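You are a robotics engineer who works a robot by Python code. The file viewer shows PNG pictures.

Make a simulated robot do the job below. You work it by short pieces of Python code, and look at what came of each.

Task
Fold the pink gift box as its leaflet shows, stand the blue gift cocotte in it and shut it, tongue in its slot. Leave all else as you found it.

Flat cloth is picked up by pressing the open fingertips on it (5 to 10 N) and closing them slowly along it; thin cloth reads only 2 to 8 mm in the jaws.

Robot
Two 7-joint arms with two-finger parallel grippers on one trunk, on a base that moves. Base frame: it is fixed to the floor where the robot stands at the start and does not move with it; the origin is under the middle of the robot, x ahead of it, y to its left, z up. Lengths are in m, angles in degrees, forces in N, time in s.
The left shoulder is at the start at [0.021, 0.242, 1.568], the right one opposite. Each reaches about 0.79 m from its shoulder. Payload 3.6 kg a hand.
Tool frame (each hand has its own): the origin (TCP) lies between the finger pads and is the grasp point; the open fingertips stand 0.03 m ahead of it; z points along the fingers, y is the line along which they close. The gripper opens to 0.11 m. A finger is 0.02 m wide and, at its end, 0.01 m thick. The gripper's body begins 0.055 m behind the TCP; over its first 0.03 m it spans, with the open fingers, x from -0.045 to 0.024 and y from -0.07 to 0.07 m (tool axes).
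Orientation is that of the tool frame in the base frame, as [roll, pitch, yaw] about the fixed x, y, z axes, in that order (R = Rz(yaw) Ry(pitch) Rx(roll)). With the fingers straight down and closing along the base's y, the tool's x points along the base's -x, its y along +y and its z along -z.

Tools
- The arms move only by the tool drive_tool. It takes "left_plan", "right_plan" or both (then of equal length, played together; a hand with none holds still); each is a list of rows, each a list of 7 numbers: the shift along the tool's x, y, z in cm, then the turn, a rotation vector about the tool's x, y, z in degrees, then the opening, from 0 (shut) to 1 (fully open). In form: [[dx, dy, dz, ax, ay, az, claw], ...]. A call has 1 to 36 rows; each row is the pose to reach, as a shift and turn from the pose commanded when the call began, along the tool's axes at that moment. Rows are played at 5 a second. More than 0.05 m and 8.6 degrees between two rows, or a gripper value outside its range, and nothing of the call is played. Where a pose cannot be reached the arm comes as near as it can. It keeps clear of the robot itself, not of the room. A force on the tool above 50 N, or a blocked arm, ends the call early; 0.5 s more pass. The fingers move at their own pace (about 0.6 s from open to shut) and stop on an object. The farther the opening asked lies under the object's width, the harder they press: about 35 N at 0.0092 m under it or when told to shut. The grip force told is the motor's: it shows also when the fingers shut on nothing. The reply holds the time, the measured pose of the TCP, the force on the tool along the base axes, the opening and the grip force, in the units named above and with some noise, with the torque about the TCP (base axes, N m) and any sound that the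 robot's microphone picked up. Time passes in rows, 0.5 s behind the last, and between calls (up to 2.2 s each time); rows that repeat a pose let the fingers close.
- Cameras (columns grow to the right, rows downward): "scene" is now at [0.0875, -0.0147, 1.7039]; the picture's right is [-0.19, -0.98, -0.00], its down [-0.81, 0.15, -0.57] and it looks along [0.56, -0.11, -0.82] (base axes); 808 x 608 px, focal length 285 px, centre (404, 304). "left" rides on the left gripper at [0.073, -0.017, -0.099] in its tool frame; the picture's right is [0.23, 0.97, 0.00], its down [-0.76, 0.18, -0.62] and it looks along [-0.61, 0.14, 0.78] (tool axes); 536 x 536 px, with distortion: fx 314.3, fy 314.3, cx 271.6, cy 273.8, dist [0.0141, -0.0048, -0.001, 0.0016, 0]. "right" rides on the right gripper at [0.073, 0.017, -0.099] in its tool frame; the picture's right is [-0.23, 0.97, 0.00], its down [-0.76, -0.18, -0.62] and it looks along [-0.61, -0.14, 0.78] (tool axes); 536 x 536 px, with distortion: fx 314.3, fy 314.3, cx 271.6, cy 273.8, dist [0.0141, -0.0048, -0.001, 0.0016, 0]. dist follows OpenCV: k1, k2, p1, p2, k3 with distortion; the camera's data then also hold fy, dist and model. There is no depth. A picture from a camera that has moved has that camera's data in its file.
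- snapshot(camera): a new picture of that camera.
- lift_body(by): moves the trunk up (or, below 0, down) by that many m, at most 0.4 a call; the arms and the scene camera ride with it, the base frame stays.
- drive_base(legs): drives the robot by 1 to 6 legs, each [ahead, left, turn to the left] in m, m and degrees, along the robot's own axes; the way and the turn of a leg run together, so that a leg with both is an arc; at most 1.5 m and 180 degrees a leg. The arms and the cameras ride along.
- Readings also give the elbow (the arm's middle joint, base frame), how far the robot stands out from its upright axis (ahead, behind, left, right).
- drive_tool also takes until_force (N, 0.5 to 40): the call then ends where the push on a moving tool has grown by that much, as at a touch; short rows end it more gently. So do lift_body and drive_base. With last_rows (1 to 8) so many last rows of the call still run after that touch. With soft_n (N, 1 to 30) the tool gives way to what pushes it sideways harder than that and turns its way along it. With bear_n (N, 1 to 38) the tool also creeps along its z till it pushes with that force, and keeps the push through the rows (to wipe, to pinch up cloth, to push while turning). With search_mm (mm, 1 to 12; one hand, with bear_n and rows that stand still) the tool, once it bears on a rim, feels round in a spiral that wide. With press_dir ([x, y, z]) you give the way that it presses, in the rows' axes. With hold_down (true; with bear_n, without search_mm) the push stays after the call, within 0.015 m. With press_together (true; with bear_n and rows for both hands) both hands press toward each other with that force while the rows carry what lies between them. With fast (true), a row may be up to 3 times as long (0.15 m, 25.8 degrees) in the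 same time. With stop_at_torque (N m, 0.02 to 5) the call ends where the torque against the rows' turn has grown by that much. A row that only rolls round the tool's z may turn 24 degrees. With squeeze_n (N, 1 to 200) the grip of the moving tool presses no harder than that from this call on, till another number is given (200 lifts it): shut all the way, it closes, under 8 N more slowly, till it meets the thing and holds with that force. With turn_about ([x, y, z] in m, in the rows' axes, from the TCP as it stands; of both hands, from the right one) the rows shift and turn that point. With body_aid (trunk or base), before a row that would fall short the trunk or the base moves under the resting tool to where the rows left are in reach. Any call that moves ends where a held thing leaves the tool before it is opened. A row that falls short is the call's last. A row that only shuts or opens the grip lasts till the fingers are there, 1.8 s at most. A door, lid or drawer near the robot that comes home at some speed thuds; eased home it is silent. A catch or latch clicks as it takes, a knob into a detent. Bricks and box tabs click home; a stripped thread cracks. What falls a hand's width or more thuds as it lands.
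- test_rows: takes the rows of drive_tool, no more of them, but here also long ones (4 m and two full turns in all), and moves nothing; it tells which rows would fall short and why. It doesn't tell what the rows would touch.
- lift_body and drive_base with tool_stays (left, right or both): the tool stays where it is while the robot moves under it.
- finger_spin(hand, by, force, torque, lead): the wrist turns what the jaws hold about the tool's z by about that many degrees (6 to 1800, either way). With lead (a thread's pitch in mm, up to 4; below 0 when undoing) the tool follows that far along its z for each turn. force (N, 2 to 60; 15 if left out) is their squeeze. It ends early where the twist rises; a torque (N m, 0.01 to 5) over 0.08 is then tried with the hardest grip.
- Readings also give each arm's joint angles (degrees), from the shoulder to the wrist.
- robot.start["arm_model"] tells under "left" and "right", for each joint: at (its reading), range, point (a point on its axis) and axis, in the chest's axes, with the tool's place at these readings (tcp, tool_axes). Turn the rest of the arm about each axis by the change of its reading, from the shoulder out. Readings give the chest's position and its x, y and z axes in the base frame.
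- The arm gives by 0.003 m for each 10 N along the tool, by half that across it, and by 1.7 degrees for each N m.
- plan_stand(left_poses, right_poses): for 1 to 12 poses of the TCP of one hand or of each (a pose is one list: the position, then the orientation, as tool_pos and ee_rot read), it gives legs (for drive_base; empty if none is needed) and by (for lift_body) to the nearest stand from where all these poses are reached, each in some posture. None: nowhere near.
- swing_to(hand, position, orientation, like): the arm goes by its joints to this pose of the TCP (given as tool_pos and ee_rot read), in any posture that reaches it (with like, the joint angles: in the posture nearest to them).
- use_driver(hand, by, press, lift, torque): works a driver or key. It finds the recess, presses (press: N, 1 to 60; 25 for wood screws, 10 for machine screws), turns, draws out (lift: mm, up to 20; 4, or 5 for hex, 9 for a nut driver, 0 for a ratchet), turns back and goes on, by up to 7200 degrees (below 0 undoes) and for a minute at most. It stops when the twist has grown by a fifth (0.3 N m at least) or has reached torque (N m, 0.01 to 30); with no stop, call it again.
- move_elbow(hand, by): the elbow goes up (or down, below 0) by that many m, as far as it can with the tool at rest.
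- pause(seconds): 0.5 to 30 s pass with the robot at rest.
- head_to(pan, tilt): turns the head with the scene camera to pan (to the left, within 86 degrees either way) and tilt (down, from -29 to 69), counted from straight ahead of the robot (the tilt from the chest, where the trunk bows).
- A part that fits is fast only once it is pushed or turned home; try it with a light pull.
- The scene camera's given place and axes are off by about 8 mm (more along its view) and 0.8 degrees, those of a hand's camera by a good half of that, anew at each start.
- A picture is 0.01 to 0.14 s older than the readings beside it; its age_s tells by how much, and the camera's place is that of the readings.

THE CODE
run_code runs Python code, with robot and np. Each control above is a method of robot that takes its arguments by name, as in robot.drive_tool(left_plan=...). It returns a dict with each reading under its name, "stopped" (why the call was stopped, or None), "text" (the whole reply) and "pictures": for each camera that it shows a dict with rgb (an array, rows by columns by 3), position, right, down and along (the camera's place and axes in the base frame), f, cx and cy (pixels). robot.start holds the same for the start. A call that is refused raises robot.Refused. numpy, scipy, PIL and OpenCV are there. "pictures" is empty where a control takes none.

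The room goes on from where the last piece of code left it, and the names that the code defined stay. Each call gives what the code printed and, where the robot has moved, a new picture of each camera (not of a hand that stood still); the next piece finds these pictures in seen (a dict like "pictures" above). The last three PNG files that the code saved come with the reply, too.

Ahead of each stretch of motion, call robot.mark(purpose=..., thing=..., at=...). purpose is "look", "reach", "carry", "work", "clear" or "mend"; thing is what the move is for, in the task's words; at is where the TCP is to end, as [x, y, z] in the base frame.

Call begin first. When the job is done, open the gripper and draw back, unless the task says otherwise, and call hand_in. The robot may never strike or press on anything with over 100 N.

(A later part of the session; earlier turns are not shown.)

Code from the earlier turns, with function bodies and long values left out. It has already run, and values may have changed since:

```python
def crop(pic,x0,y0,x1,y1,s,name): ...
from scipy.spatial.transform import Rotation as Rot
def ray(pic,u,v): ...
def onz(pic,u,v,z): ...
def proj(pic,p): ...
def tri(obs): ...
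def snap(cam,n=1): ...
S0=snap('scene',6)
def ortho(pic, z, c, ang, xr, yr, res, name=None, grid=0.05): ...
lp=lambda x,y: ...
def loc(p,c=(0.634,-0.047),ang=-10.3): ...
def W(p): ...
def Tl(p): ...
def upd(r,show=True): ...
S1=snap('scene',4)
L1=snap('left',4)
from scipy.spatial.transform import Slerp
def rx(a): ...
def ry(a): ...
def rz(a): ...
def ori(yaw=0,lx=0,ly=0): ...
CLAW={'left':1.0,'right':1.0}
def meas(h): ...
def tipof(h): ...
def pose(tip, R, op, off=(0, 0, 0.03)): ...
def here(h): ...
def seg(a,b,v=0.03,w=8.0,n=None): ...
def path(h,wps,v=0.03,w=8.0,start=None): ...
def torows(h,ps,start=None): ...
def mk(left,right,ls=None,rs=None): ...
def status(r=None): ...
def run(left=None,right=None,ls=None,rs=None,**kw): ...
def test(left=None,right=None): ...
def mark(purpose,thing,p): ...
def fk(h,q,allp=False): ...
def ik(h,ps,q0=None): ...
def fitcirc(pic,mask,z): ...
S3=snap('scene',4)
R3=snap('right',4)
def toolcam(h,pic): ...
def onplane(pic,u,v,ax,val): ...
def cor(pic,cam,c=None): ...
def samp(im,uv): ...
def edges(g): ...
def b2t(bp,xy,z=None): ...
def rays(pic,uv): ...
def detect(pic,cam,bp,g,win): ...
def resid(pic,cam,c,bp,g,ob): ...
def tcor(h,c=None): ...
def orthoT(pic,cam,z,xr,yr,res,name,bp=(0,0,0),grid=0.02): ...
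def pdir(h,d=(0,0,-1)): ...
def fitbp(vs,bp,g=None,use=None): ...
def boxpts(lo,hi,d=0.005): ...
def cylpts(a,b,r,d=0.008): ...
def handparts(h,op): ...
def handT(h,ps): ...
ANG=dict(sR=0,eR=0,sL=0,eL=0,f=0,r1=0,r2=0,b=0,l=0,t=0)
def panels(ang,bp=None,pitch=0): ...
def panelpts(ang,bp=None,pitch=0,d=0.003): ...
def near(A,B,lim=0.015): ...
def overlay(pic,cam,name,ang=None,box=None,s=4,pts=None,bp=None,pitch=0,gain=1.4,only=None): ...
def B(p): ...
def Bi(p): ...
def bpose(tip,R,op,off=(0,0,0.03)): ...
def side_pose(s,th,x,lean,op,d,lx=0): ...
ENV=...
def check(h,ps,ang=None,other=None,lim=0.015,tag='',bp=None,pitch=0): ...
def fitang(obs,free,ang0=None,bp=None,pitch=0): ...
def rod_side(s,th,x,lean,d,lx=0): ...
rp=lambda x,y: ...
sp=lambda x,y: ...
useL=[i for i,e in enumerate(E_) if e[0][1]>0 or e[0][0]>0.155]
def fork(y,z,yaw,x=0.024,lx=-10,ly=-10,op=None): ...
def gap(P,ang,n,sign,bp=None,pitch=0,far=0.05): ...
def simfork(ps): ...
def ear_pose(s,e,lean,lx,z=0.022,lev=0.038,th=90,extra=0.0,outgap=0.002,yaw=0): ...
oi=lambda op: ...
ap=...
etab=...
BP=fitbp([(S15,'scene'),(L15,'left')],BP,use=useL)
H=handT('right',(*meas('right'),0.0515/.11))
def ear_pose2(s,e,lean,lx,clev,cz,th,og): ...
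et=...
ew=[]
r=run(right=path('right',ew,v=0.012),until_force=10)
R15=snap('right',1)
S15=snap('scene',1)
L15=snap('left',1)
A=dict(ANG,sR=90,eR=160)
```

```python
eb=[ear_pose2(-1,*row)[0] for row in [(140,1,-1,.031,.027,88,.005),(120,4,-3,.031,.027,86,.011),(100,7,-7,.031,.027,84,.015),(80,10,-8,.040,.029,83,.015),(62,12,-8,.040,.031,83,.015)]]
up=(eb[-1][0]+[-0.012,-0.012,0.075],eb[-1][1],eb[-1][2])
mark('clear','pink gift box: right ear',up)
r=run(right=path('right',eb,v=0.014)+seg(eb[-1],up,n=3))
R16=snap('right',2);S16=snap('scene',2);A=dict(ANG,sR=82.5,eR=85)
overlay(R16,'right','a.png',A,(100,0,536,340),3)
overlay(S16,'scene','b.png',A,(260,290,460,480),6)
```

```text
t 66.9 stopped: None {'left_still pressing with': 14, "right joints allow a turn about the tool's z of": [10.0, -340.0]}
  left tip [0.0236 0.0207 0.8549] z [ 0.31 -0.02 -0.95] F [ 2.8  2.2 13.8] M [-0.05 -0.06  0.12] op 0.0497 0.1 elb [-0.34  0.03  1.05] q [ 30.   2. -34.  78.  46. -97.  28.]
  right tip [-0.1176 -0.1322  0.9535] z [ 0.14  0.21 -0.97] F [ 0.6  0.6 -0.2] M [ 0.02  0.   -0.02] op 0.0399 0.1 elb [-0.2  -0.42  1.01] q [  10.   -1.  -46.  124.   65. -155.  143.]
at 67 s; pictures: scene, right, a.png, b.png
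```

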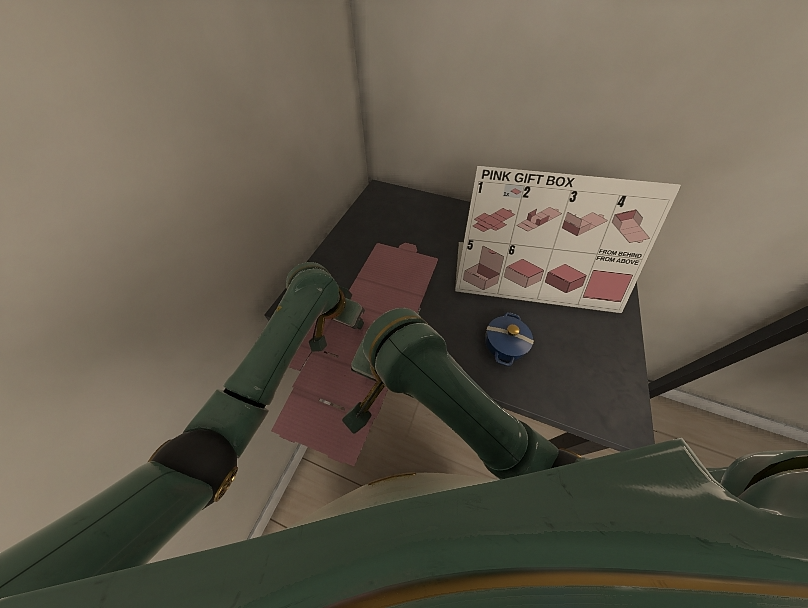

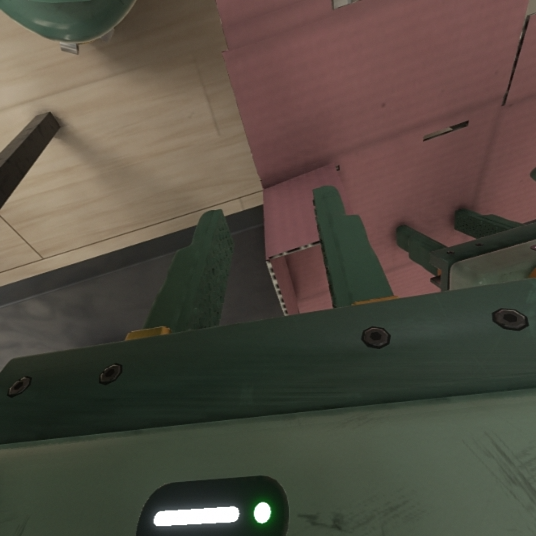

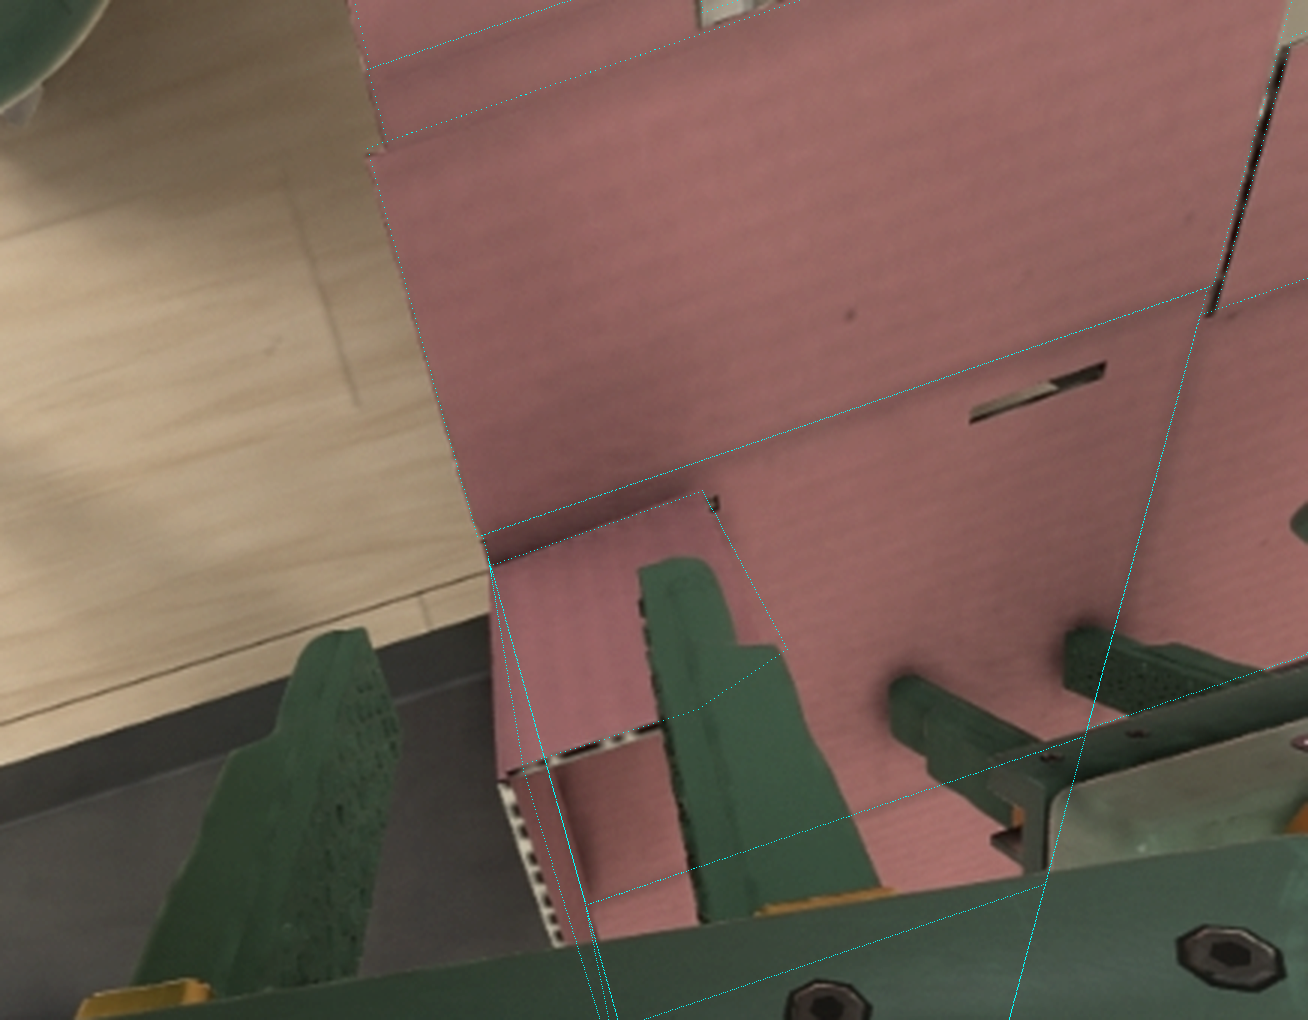

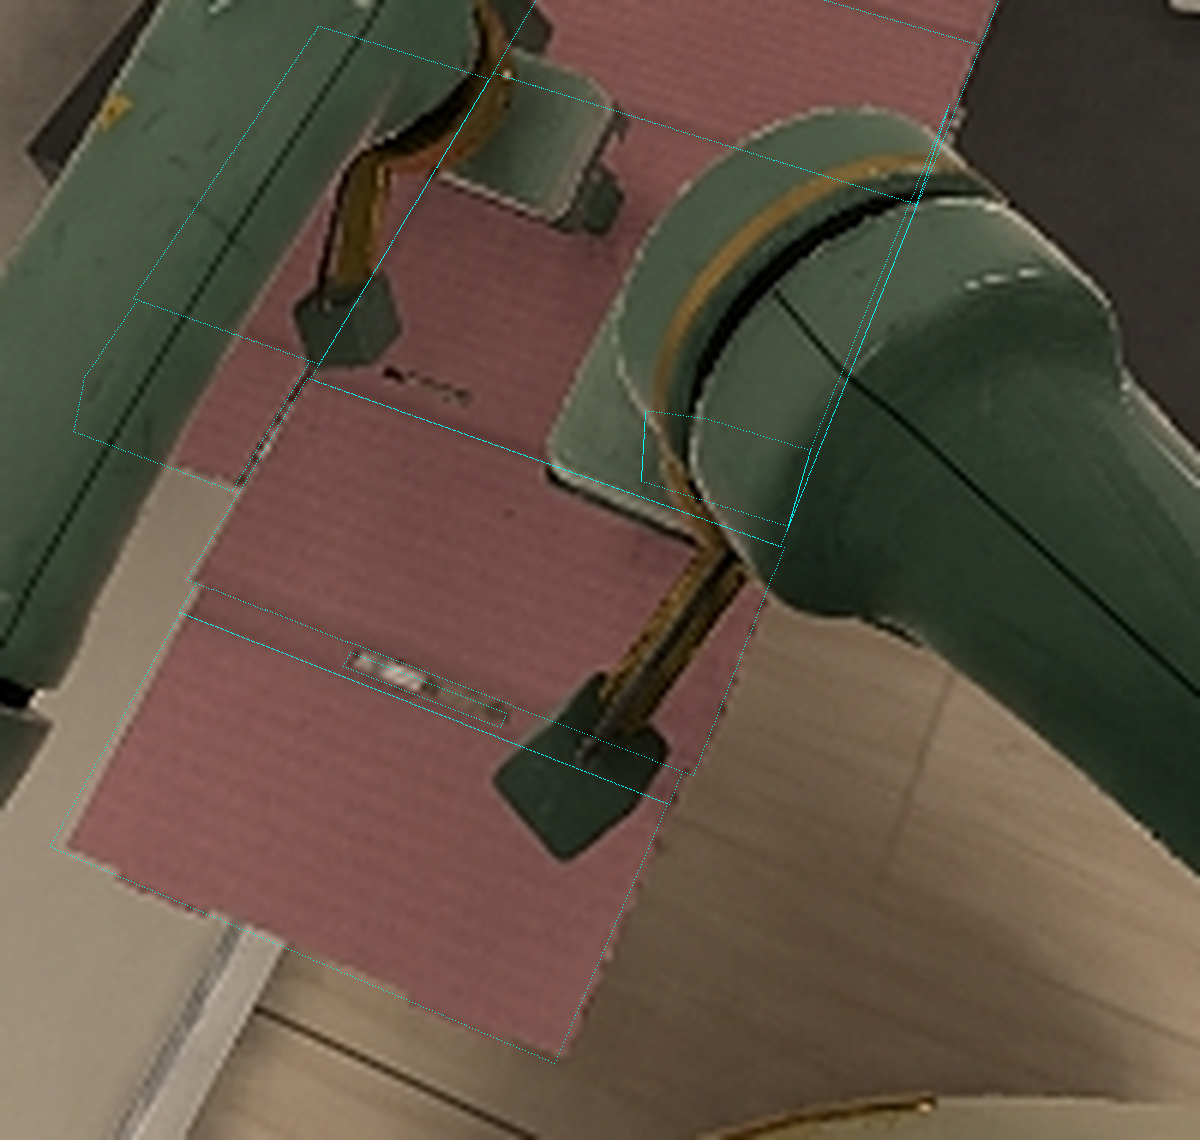

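```python
ANG.update(sR=79.5,eR=86)
crop(R3,260,0,340,200,6,'a.png');crop(L1,360,0,536,130,6,'b.png')
# room corner line from two scene views
def plane_of(q,a,b):
    o,d1=ray(q,*a);_,d2=ray(q,*b);n=np.cross(d1,d2);return o,n/np.linalg.norm(n)
pl_=[]
for pic,ys,xg in ((S0,(20,190),(297,335)),(S1,(20,210),(351,372)),(S3,(20,165),(353,368))):
    pts=[]
    for y,x in zip(ys,xg):
        row=pic['rgb'][y-1:y+2,x-10:x+11].astype(float).mean((0,2));pts.append((x-10+np.argmin(row)+.5,y+.5))
    pl_.append(plane_of(cor(pic,'scene'),*pts));print(pts)
Aa=np.array([n[:2] for o,n in pl_]);bb=np.array([n@o-n[2]*1.1 for o,n in pl_]);print('corner',np.linalg.lstsq(Aa,bb,rcond=None)[0])
```

```text
[(np.float64(298.5), 20.5), (np.float64(335.5), 190.5)]
[(np.float64(351.5), 20.5), (np.float64(371.5), 210.5)]
[(np.float64(352.5), 20.5), (np.float64(367.5), 165.5)]
corner [0.6341 0.2347]
at 67 s; pictures: a.png, b.png
```

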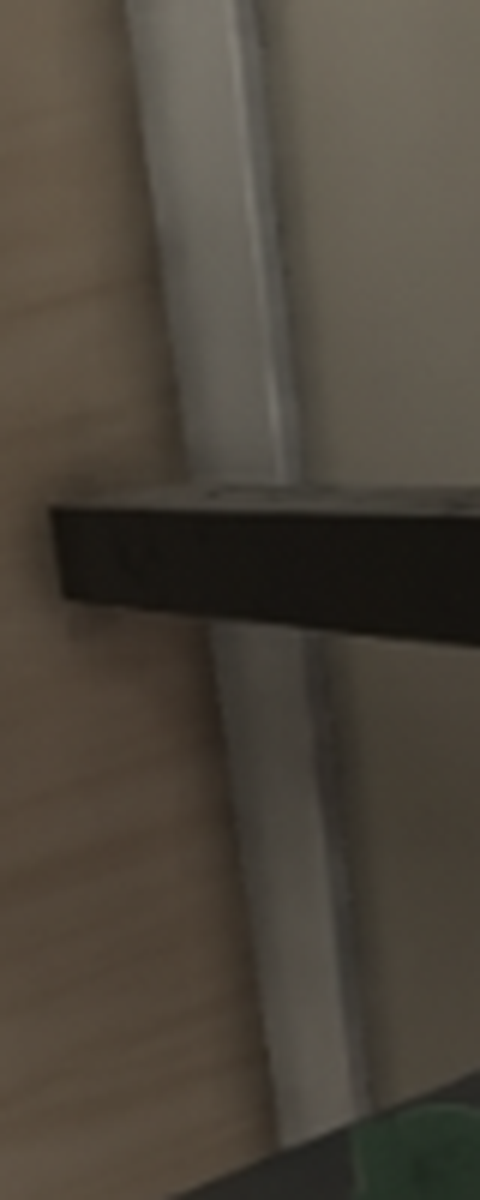

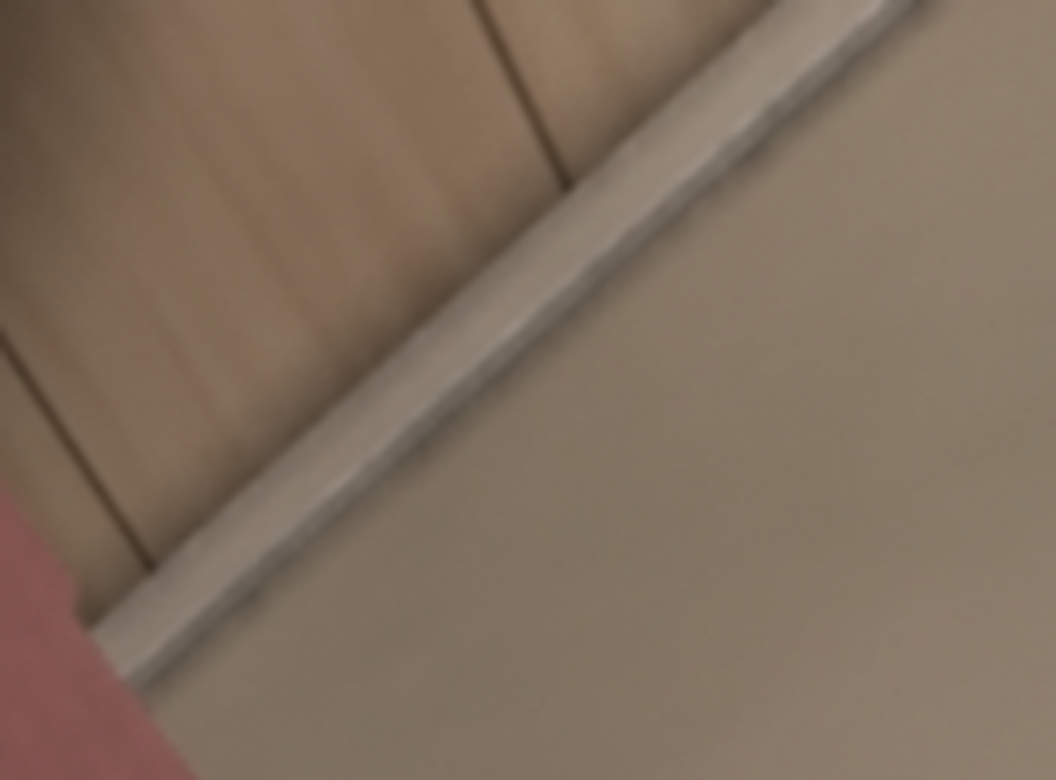

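```python
for x,y in [(128,10),(277,1140)]: print(onz(cor(R3,'right'),260+x/6,y/6,0))
for x,y in [(775,2),(90,630)]: print(onz(cor(L1,'left'),360+x/6,y/6,0))
def spline(h,wps,n,start=None):
    # flowing path through waypoints, n rows
    from scipy.interpolate import PchipInterpolator
    ws=[start or here(h)]+list(wps);P=np.array([w[0] for w in ws]);Rs=Rot.from_matrix([w[1] for w in ws])
    d=np.maximum(np.linalg.norm(np.diff(P,axis=0),axis=1)/0.03,np.degrees((Rs[:-1].inv()*Rs[1:]).magnitude())/WR);s=np.r_[0,np.cumsum(d+0.2)]
    ts=np.linspace(0,s[-1],n+1)[1:];ts[-1]=s[-1];f=PchipInterpolator(s,P);sl=Slerp(s,Rs)
    return [(f(t),sl(t).as_matrix(),float(np.interp(t,s,[w[2] for w in ws]))) for t in ts]
WR=16
RH=ori(180,20,0)
rw=[bpose([0.02,-0.125,0.11],ori(85,0,-12),0.05),bpose([0.10,-0.075,0.11],ori(160,12,-4),0.05),bpose([0.118,-0.034,0.085],RH,0.05),bpose([0.118,-0.03,0.03],RH,0.05),bpose([0.118,-0.03,0.007],RH,0.05)]
lw=[pose([0.01,0.04,0.885],ori(0,-20,2),0.04),pose([-0.05,0.12,0.885],ori(0,-27,10),0.0),pose([-0.064,0.15,0.875],ori(0,-30,12),0.0)]
pr=spline('right',rw,18);pl=spline('left',lw,8)
for i in range(0,18,2): check('right',pr[i+1],ANG,other=pl[min(i+1,7)],tag=i+1)
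check('left',pl[-1],ANG,other=pr[-1])
print(ik('left',pl[-1]),ik('right',pr[-1],[40,10,-60,70,70,-100,-30]))
test(pl,pr)
```

```text
[-0.1827  0.2647  0.    ]
[0.3645 0.2439 0.    ]
[-0.6028  0.2692  0.    ]
[-0.2261  0.257   0.    ]
1 |hand  |env  |box 
3 |hand  |env  |box 
5 |hand  |env  |box 
7 |hand  |env  |box 
9 |hand  |env  |box 
11 |hand  |env  |box 
13 |hand  |env  |box 
15 |hand  |env  |box 
17 |hand  |env f+/table:5 f-/table:5 |box f+/floor:4 f-/floor:4
 |hand  |env wrist/wall:16 |box 
(array([ 16.,  21., -13.,  92.,  69., -89.,  11.]), 0.0, array([-0.45,  0.09,  1.04]), array([-0.17,  0.19,  1.06])) (array([  54.,   -3.,  -50.,   39.,   88., -110.,  -83.]), 0.0, array([-0.03, -0.3 ,  1.13]), array([ 0.11, -0.06,  1.07]))
test: every row is in reach
at 67 s; pictures: scene
```

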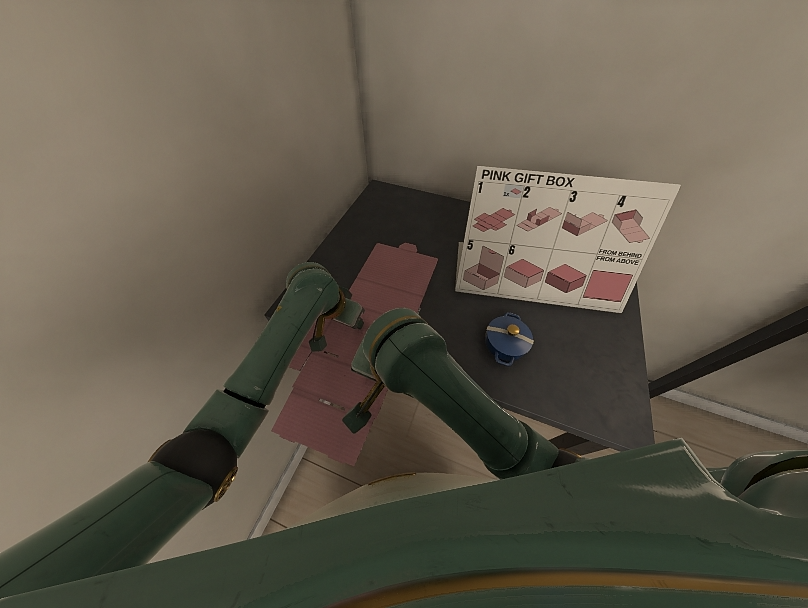

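```python
WR=8
p,R,c=here('left')
lw=[(p+[-0.002,0.002,0.016],R,c),pose([0.0,0.05,0.888],ori(0,-20,2),0.035),pose([-0.05,0.12,0.885],ori(0,-27,9),0.0),pose([-0.064,0.145,0.872],ori(0,-30,12),0.0)]
pr=spline('right',rw,30);pl=spline('left',lw,10)
mark('reach','pink gift box',pr[-1])
r=run(pl,pr)
if not r['stopped']:
    p,R,c=here('right');a0=(p+[0,0,-0.005],R,c);a=(p+[0,-0.028,-0.005],R,c)
    mark('work','pink gift box',a)
    r=run(right=[a0,a0,a0]+seg(a0,a,n=5),bear_n=20,press_dir=pdir('right'),hold_down=True)
S17=snap('scene',2);L17=snap('left',2);R17=snap('right',2)
BP=fitbp([(S17,'scene'),(L17,'left'),(R17,'right')],BP+[0,-0.025,0],use=useL)
orthoT(L17,'left',0.853,(-0.14,0.03),(-0.02,0.24),0.0003,'a.png');
```

```text
t 73.4 stopped: None {"left joints allow a turn about the tool's z of": [190.0, -170.0], "right joints allow a turn about the tool's z of": [260.0, -90.0]}
  left tip [-0.0655  0.1453  0.8669] z [ 0.49 -0.18 -0.85] F [ 0.1 -0.4  0.7] M [0.03 0.02 0.01] op 0.0 27.5 elb [-0.45  0.09  1.04] q [ 16.  21. -14.  92.  68. -88.  11.]
  right tip [ 0.0345 -0.0597  0.8592] z [-0.34  0.01 -0.94] F [-0.2 -1.1 -0.4] M [ 0.01  0.02 -0.01] op 0.049 0.0 elb [-0.05 -0.3   1.12] q [  51.   -5.  -40.   41.   81. -114.  -82.]
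t 75.7 stopped: None {'right_still pressing with': 20, "right joints allow a turn about the tool's z of": [260.0, -90.0]}
  left tip [-0.0675  0.1445  0.8666] z [ 0.49 -0.18 -0.85] F [0.6 0.6 0.3] M [-0.02 -0.01 -0.02] op 0.0 27.3 elb [-0.45  0.09  1.04] q [ 16.  21. -14.  92.  68. -88.  11.]
  right tip [ 0.0342 -0.0832  0.856 ] z [-0.34  0.01 -0.94] F [-0.2  7.9 19.7] M [-0.12  0.02 -0.05] op 0.0495 0.0 elb [-0.04 -0.33  1.11] q [  47.   -1.  -40.   50.   83. -118.  -78.]
bp [-0.0838 -0.0495 -0.5201] [112, 110, 16] 0.3347096972377569
at 76 s; pictures: scene, right, left, a.png
```

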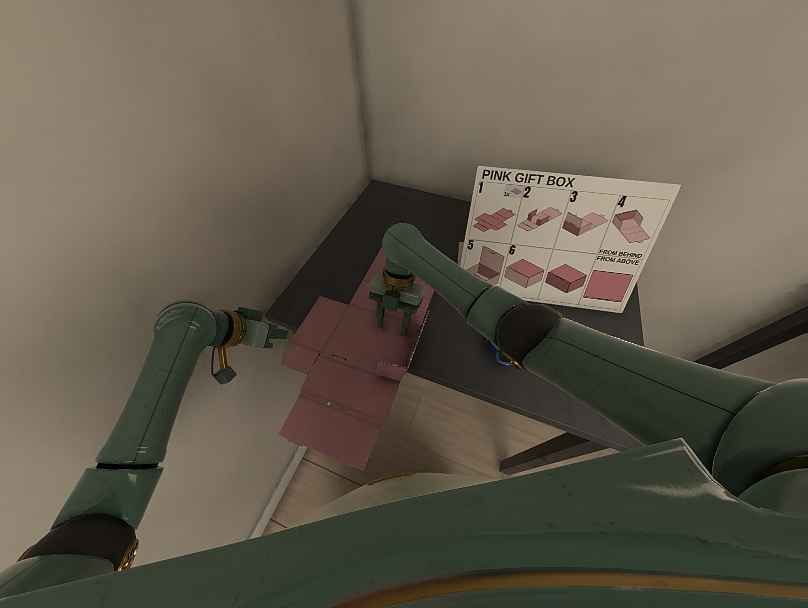

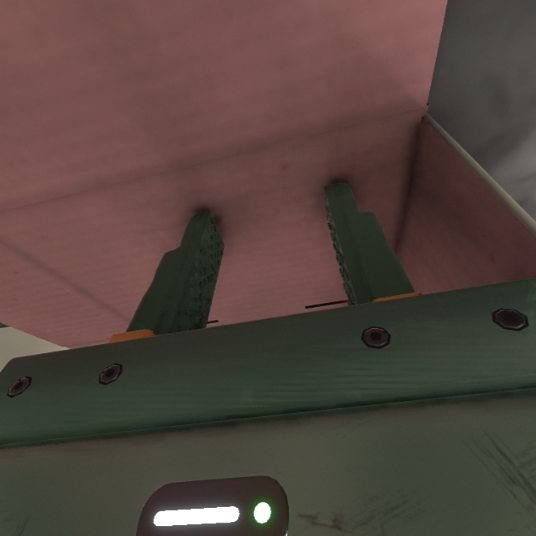

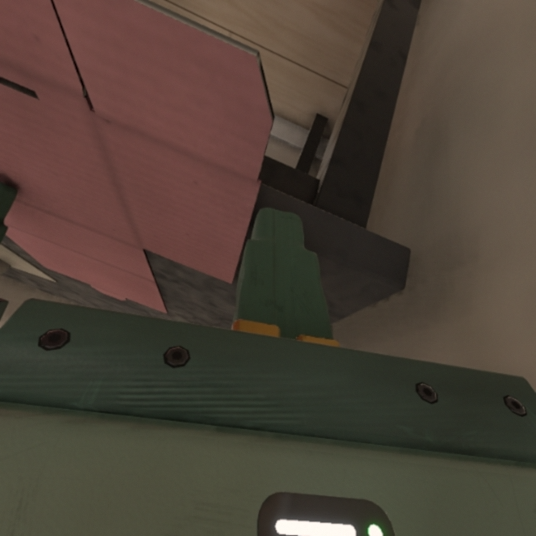

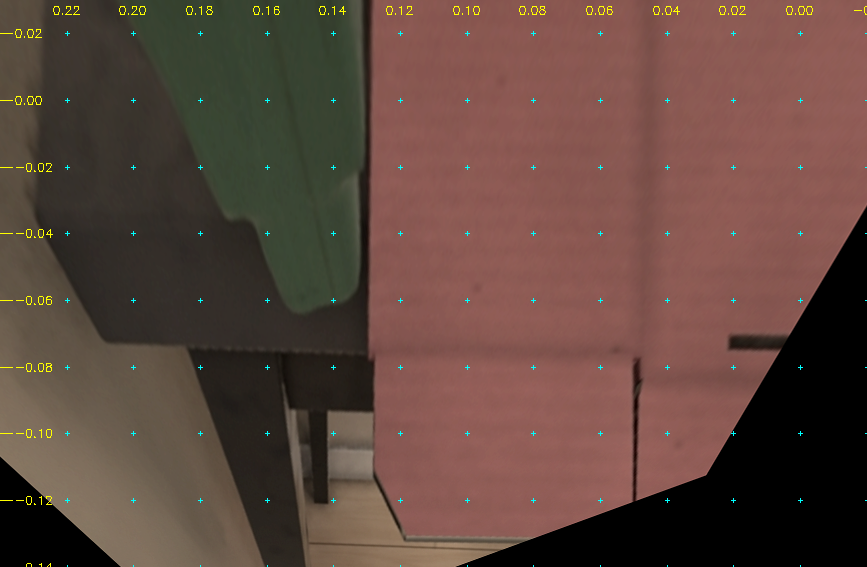

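```python
ENV['wall']=boxpts((-0.6,0.268,0.8),(0.5,0.268,1.4),0.01)
tabL=[(-5,.029,22,.016,-30),(0,.029,22,.016,-30),(8,.029,22,.015,-30),(16,.029,22,.014,-30),(24,.029,22,.014,-29),(33,.029,23,.014,-27),(44,.029,25,.015,-24),(56,.029,28,.016,-20),(70,.029,32,.017,-16),(85,.03,35,.017,-12),(100,.03,35,.017,-10),(112,.03,35,.017,-10),(124,.03,35,.017,-10),(135,.03,35,.017,-10),(143,.03,35,.017,-10),(149,.03,35,.017,-10),(153,.03,35,.017,-10),(157,.03,35,.017,-10)]
wl=[rod_side(1,th,x,le,d,lx) for th,x,le,d,lx in tabL]
for t_,w in zip(tabL,wl): check('left',w,dict(ANG,sL=max(0,t_[0])),tag=t_[0])
pre=(wl[0][0]+[-0.003,0.012,0.016],rz(BP[2])@ori(0,-30,18),0);check('left',pre,ANG)
ps=path('left',[pre,wl[0]],v=0.014);test(ps+path('left',wl[1:],v=0.02,start=wl[0]))
mark('reach','pink gift box: left wall',wl[0])
r=run(ps)
if not r['stopped']:
    mark('work','pink gift box: left wall',wl[13])
    r=run(path('left',wl[1:14],v=0.012))
L18=snap('left',1);overlay(L18,'left','a.png',dict(ANG,sL=135),(0,0,436,340),3)
```

```text
-5 |hand  |env wrist/wall:2 f+/table:8 f-/table:9 |box f-/eL:1 f-/sL:1
0 |hand  |env wrist/wall:3 f+/table:8 f-/table:9 |box f-/sL:1 f-/eL:2
8 |hand  |env wrist/wall:1 f+/table:8 f-/table:9 |box f-/sL:0 f-/eL:2
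16 |hand  |env wrist/wall:4 f+/table:12 f-/table:14 |box f-/sL:0 f-/eL:3
24 |hand  |env wrist/wall:6 |box f-/sL:0 f-/eL:3
33 |hand  |env wrist/wall:8 |box f-/sL:1 f-/eL:4
44 |hand  |env wrist/wall:10 |box f-/sL:0 f-/eL:5
56 |hand  |env wrist/wall:10 |box f-/sL:1 f-/eL:6
70 |hand  |env wrist/wall:11 |box f-/sL:1
85 |hand  |env wrist/wall:16 |box f-/sL:0 f+/sL:8
100 |hand  |env  |box f-/sL:1 f+/sL:6
112 |hand  |env  |box f-/sL:1 f+/sL:5
124 |hand  |env  |box f-/sL:1 f+/sL:3
135 |hand  |env  |box f-/sL:1 f+/sL:2
143 |hand  |env  |box f+/sL:1 f-/sL:1
149 |hand  |env  |box f+/sL:0 f-/sL:1
153 |hand  |env  |box f+/sL:0 f-/sL:0
157 |hand  |env  |box f+/sL:1 f-/sL:1
 |hand  |env wrist/wall:3 f+/table:11 f-/table:11 |box 
test: every row is in reach
t 77.0 stopped: None {'right_still pressing with': 20, "left joints allow a turn about the tool's z of": [170.0, -180.0]}
  left tip [-0.0519  0.1332  0.8286] z [ 0.5  -0.33 -0.8 ] F [-0.4  3.5  6.9] M [-0.09  0.07 -0.07] op 0.0 27.8 elb [-0.42  0.09  1.04] q [ 20.  18. -13.  76.  76. -82.   0.]
  right tip [ 0.0343 -0.0831  0.8564] z [-0.34  0.01 -0.94] F [ 0.9  7.1 20. ] M [-0.19 -0.02 -0.02] op 0.0495 0.0 elb [-0.04 -0.33  1.1 ] q [  47.   -1.  -40.   50.   83. -118.  -78.]
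t 82.2 stopped: None {'right_still pressing with': 20, "left joints allow a turn about the tool's z of": [200.0, -140.0]}
  left tip [-0.0521  0.0059  0.8927] z [ 0.17 -0.56 -0.81] F [1.7 4.2 0.1] M [ 0.05 -0.01  0.  ] op 0.0 27.9 elb [-0.37  0.09  1.05] q [  28.   15.  -27.   83.   95. -112.   36.]
  right tip [ 0.0346 -0.0864  0.8567] z [-0.34  0.01 -0.94] F [-0.5  1.7 19.9] M [-0.19  0.06  0.09] op 0.0497 0.0 elb [-0.04 -0.33  1.1 ] q [  47.   -1.  -40.   50.   84. -119.  -78.]
at 82 s; pictures: scene, left, a.png
```

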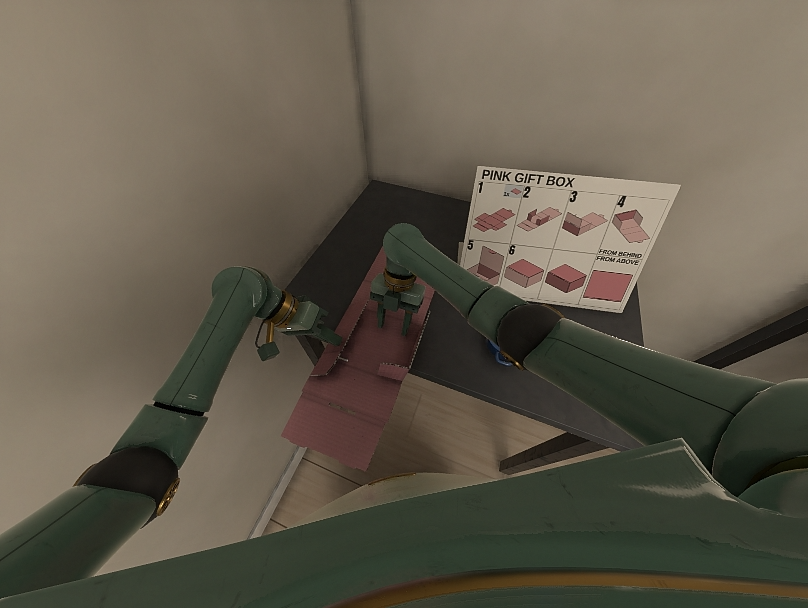

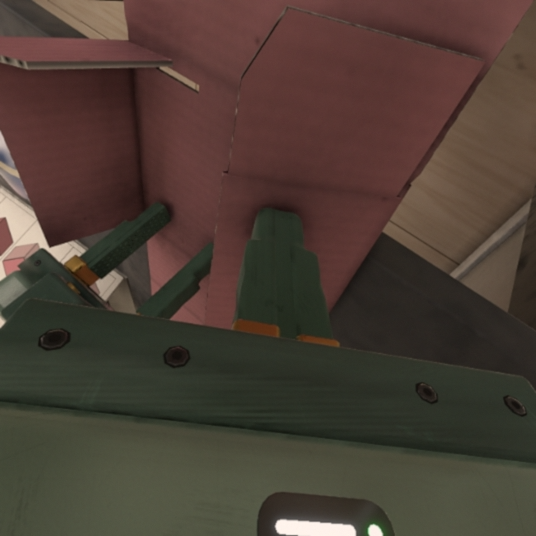

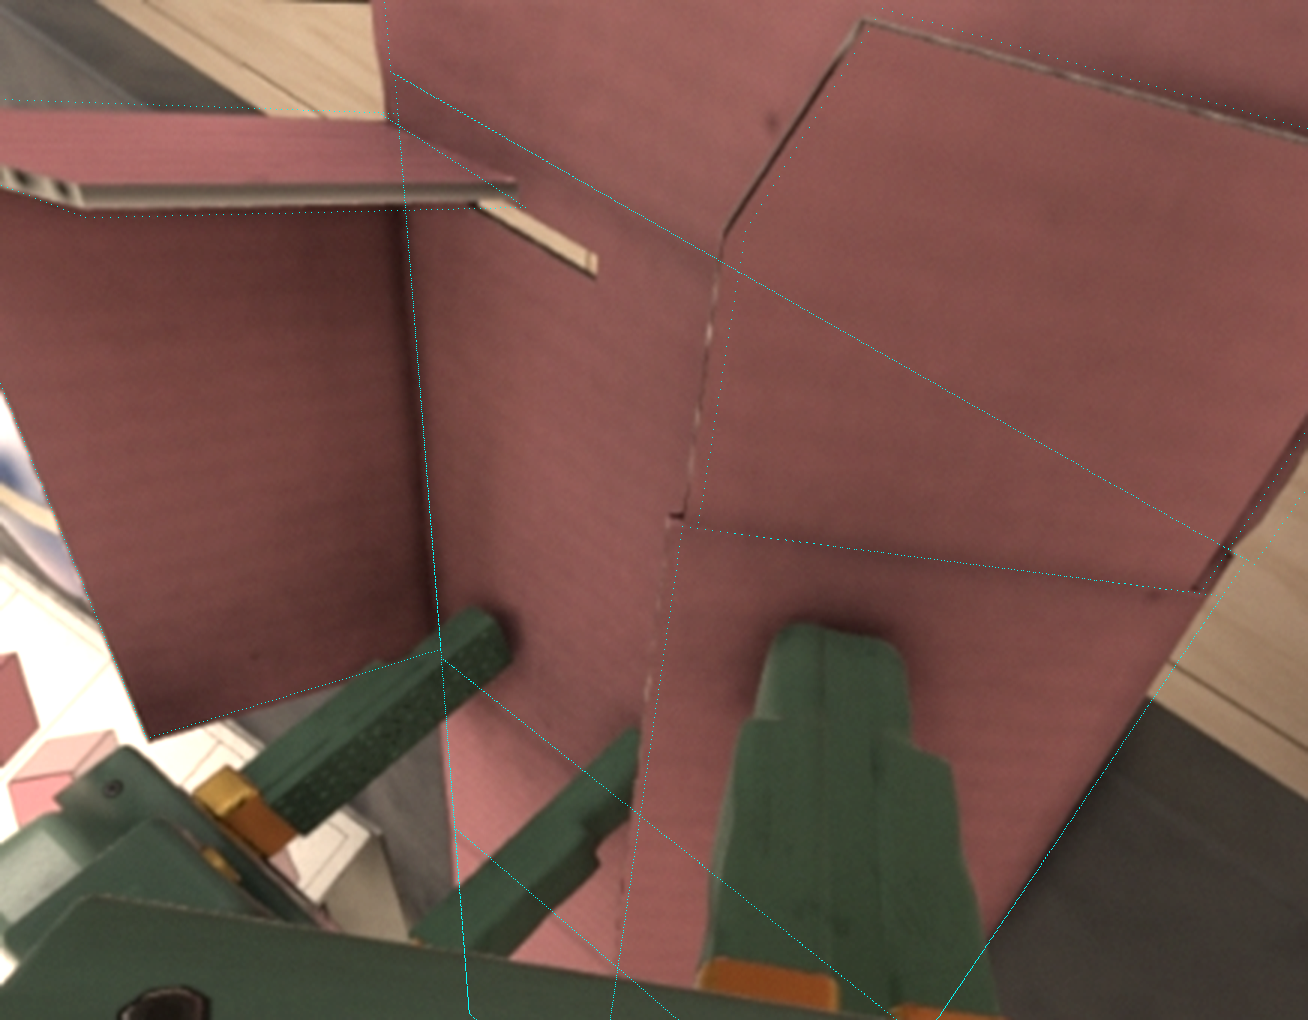

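```python
BP=BP+[0,-0.002,0]
wl=[rod_side(1,th,0.03,35,0.017,-10) for th in (140,145,149,152,155,158,161)]
mark('work','pink gift box: left wall',wl[-1])
r=run(wl,until_force=12)
L18=snap('left',1);overlay(L18,'left','a.png',dict(ANG,sL=152),(0,0,536,340),3)
```

```text
t 83.7 stopped: stopped in row 4 (left hand): the force on the tool changed by as much as was asked; the commanded pose now lies on the row's line, as far along as the tool got {'right_still pressing with': 20, "left joints allow a turn about the tool's z of": [200.0, -140.0], 'stopped in row 4 (left hand)': "the force on the tool changed by as much as was asked; the commanded pose now lies on the row's line, as far along as the tool got"}
  left tip [-0.0538 -0.0008  0.8881] z [ 0.17 -0.57 -0.8 ] F [0.5 4.5 2.2] M [ 0.09  0.01 -0.04] op 0.0 27.1 elb [-0.37  0.08  1.05] q [  28.   14.  -27.   82.   95. -110.   35.]
  right tip [ 0.0345 -0.0867  0.8567] z [-0.34  0.01 -0.94] F [-0.8  1.  19.8] M [-0.17  0.05  0.16] op 0.0499 0.1 elb [-0.04 -0.33  1.1 ] q [  47.   -1.  -40.   50.   84. -119.  -78.]
at 84 s; pictures: scene, left, a.png
```

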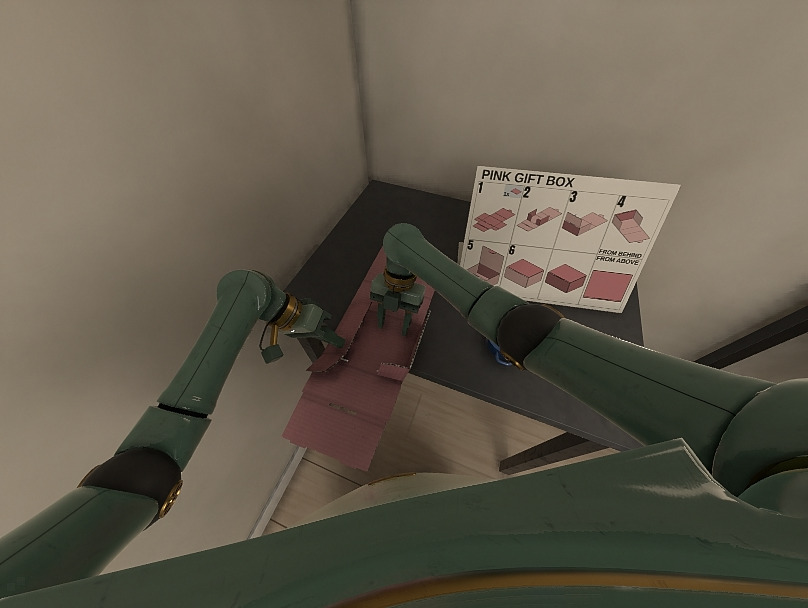

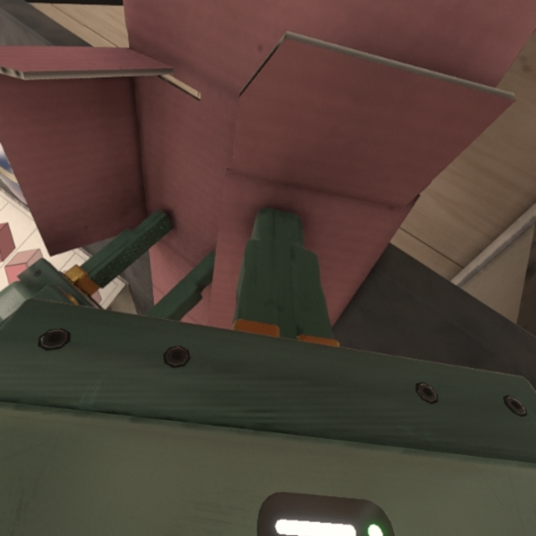

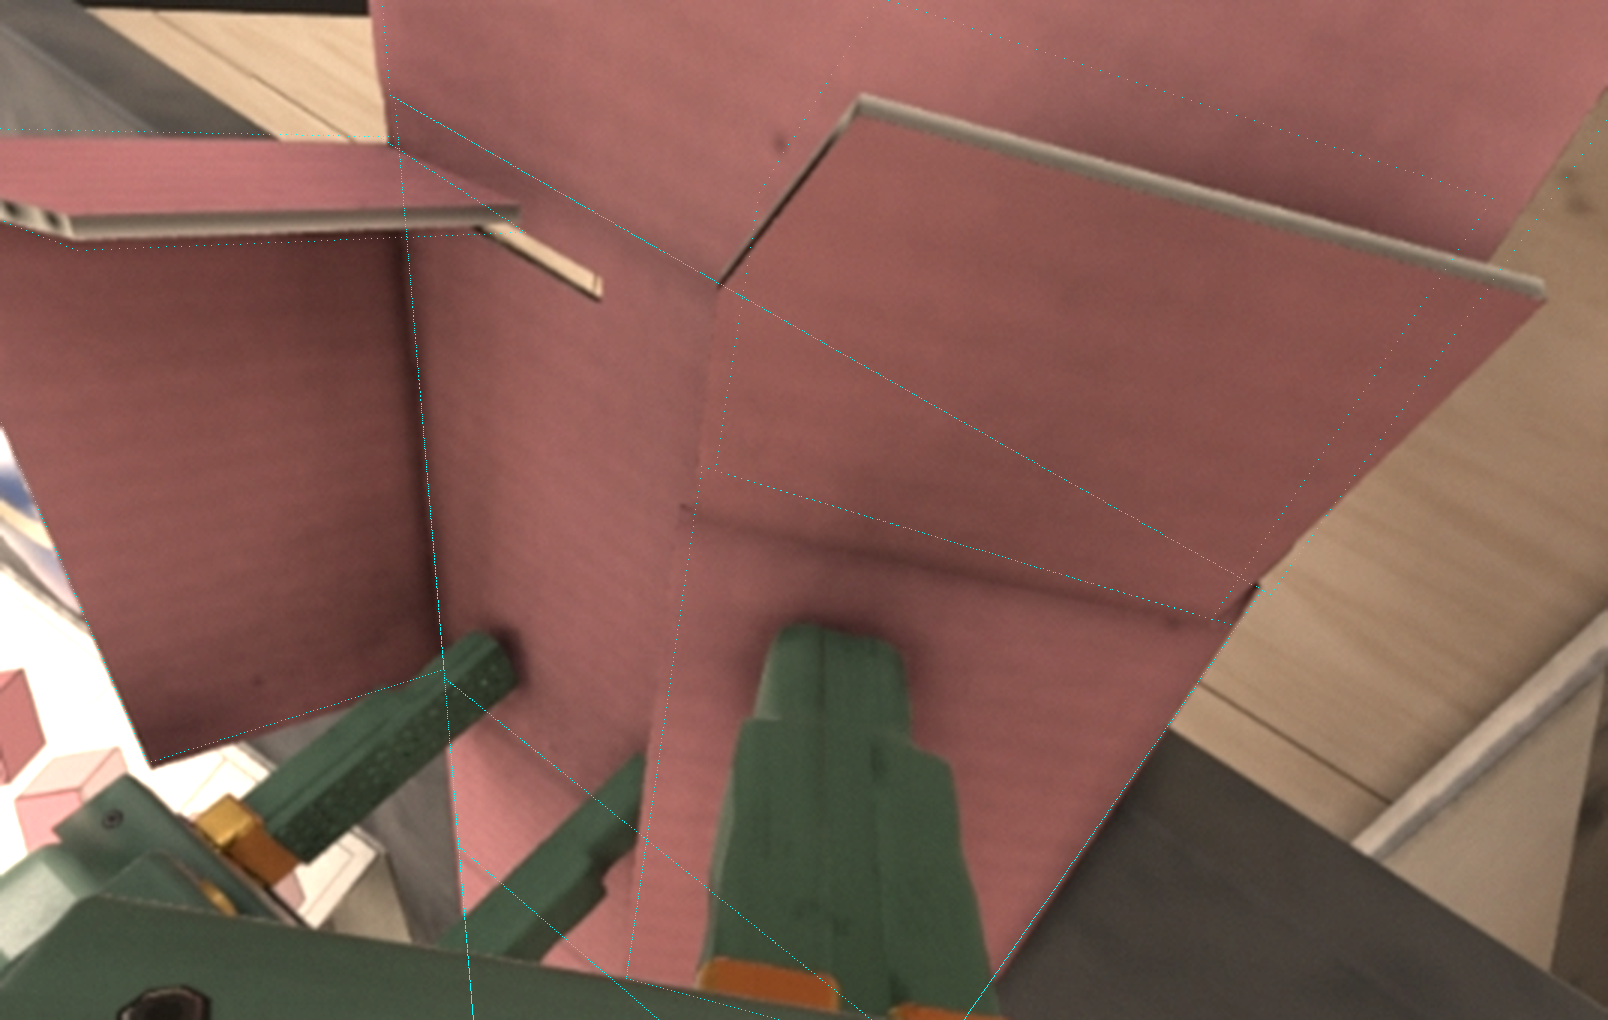

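```python
w=rod_side(1,150,0.03,35,0.017,-10)
r=run([w]*6)
back=[rod_side(1,th,0.03,le,0.017,-10) for th,le in ((135,35),(118,35),(100,33),(84,30),(68,26))]
pre=bpose([-0.028,0.137,0.03],ori(0,-8,17),0.0)
ps=path('left',back,v=0.02)+seg(back[-1],pre,n=4)
for w in ps[-5:]: check('left',w,dict(ANG,sL=81,eL=-12))
mark('reach','pink gift box: left ear',pre)
r=run(ps)
L19=snap('left',2);S19=snap('scene',2);R19=snap('right',2)
A=dict(ANG,sL=81,eL=-10);overlay(L19,'left','a.png',A,(0,0,436,340),3);overlay(S19,'scene','b.png',A,(260,280,460,480),6)
```

```text
t 85.0 stopped: None {'left_mean force': [1.63, 8.92, 6.08], 'right_mean force': [-1.03, -0.18, 20.5], 'right_still pressing with': 20, "left joints allow a turn about the tool's z of": [200.0, -140.0]}
  left tip [-0.0538 -0.0046  0.8832] z [ 0.17 -0.56 -0.81] F [0.3 8.  5.9] M [ 0.16 -0.   -0.02] op 0.0 27.0 elb [-0.38  0.08  1.05] q [  28.   14.  -28.   82.   93. -110.   35.]
  right tip [ 0.0345 -0.0869  0.8567] z [-0.34  0.01 -0.94] F [-0.6 -0.3 21.4] M [-0.2   0.06  0.23] op 0.0499 0.0 elb [-0.04 -0.33  1.1 ] q [  47.   -0.  -40.   50.   84. -119.  -78.]
 |hand  |env  |box 
 |hand  |env  |box 
 |hand  |env  |box 
 |hand  |env  |box 
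 |hand  |env  |box 
t 88.2 stopped: None {'right_still pressing with': 20, "left joints allow a turn about the tool's z of": [210.0, -130.0]}
  left tip [-0.1084  0.0833  0.8787] z [ 0.14 -0.3  -0.94] F [0.1 0.7 0.3] M [ 0.    0.   -0.01] op 0.0 27.3 elb [-0.42  0.12  1.06] q [  24.   25.  -28.   94.   87. -114.   38.]
  right tip [ 0.0352 -0.0868  0.8558] z [-0.34  0.01 -0.94] F [-0.8  0.7 20.5] M [-0.22  0.06  0.13] op 0.0503 0.0 elb [-0.04 -0.33  1.1 ] q [  47.   -1.  -40.   50.   84. -119.  -78.]
at 88 s; pictures: scene, left, a.png, b.png
```

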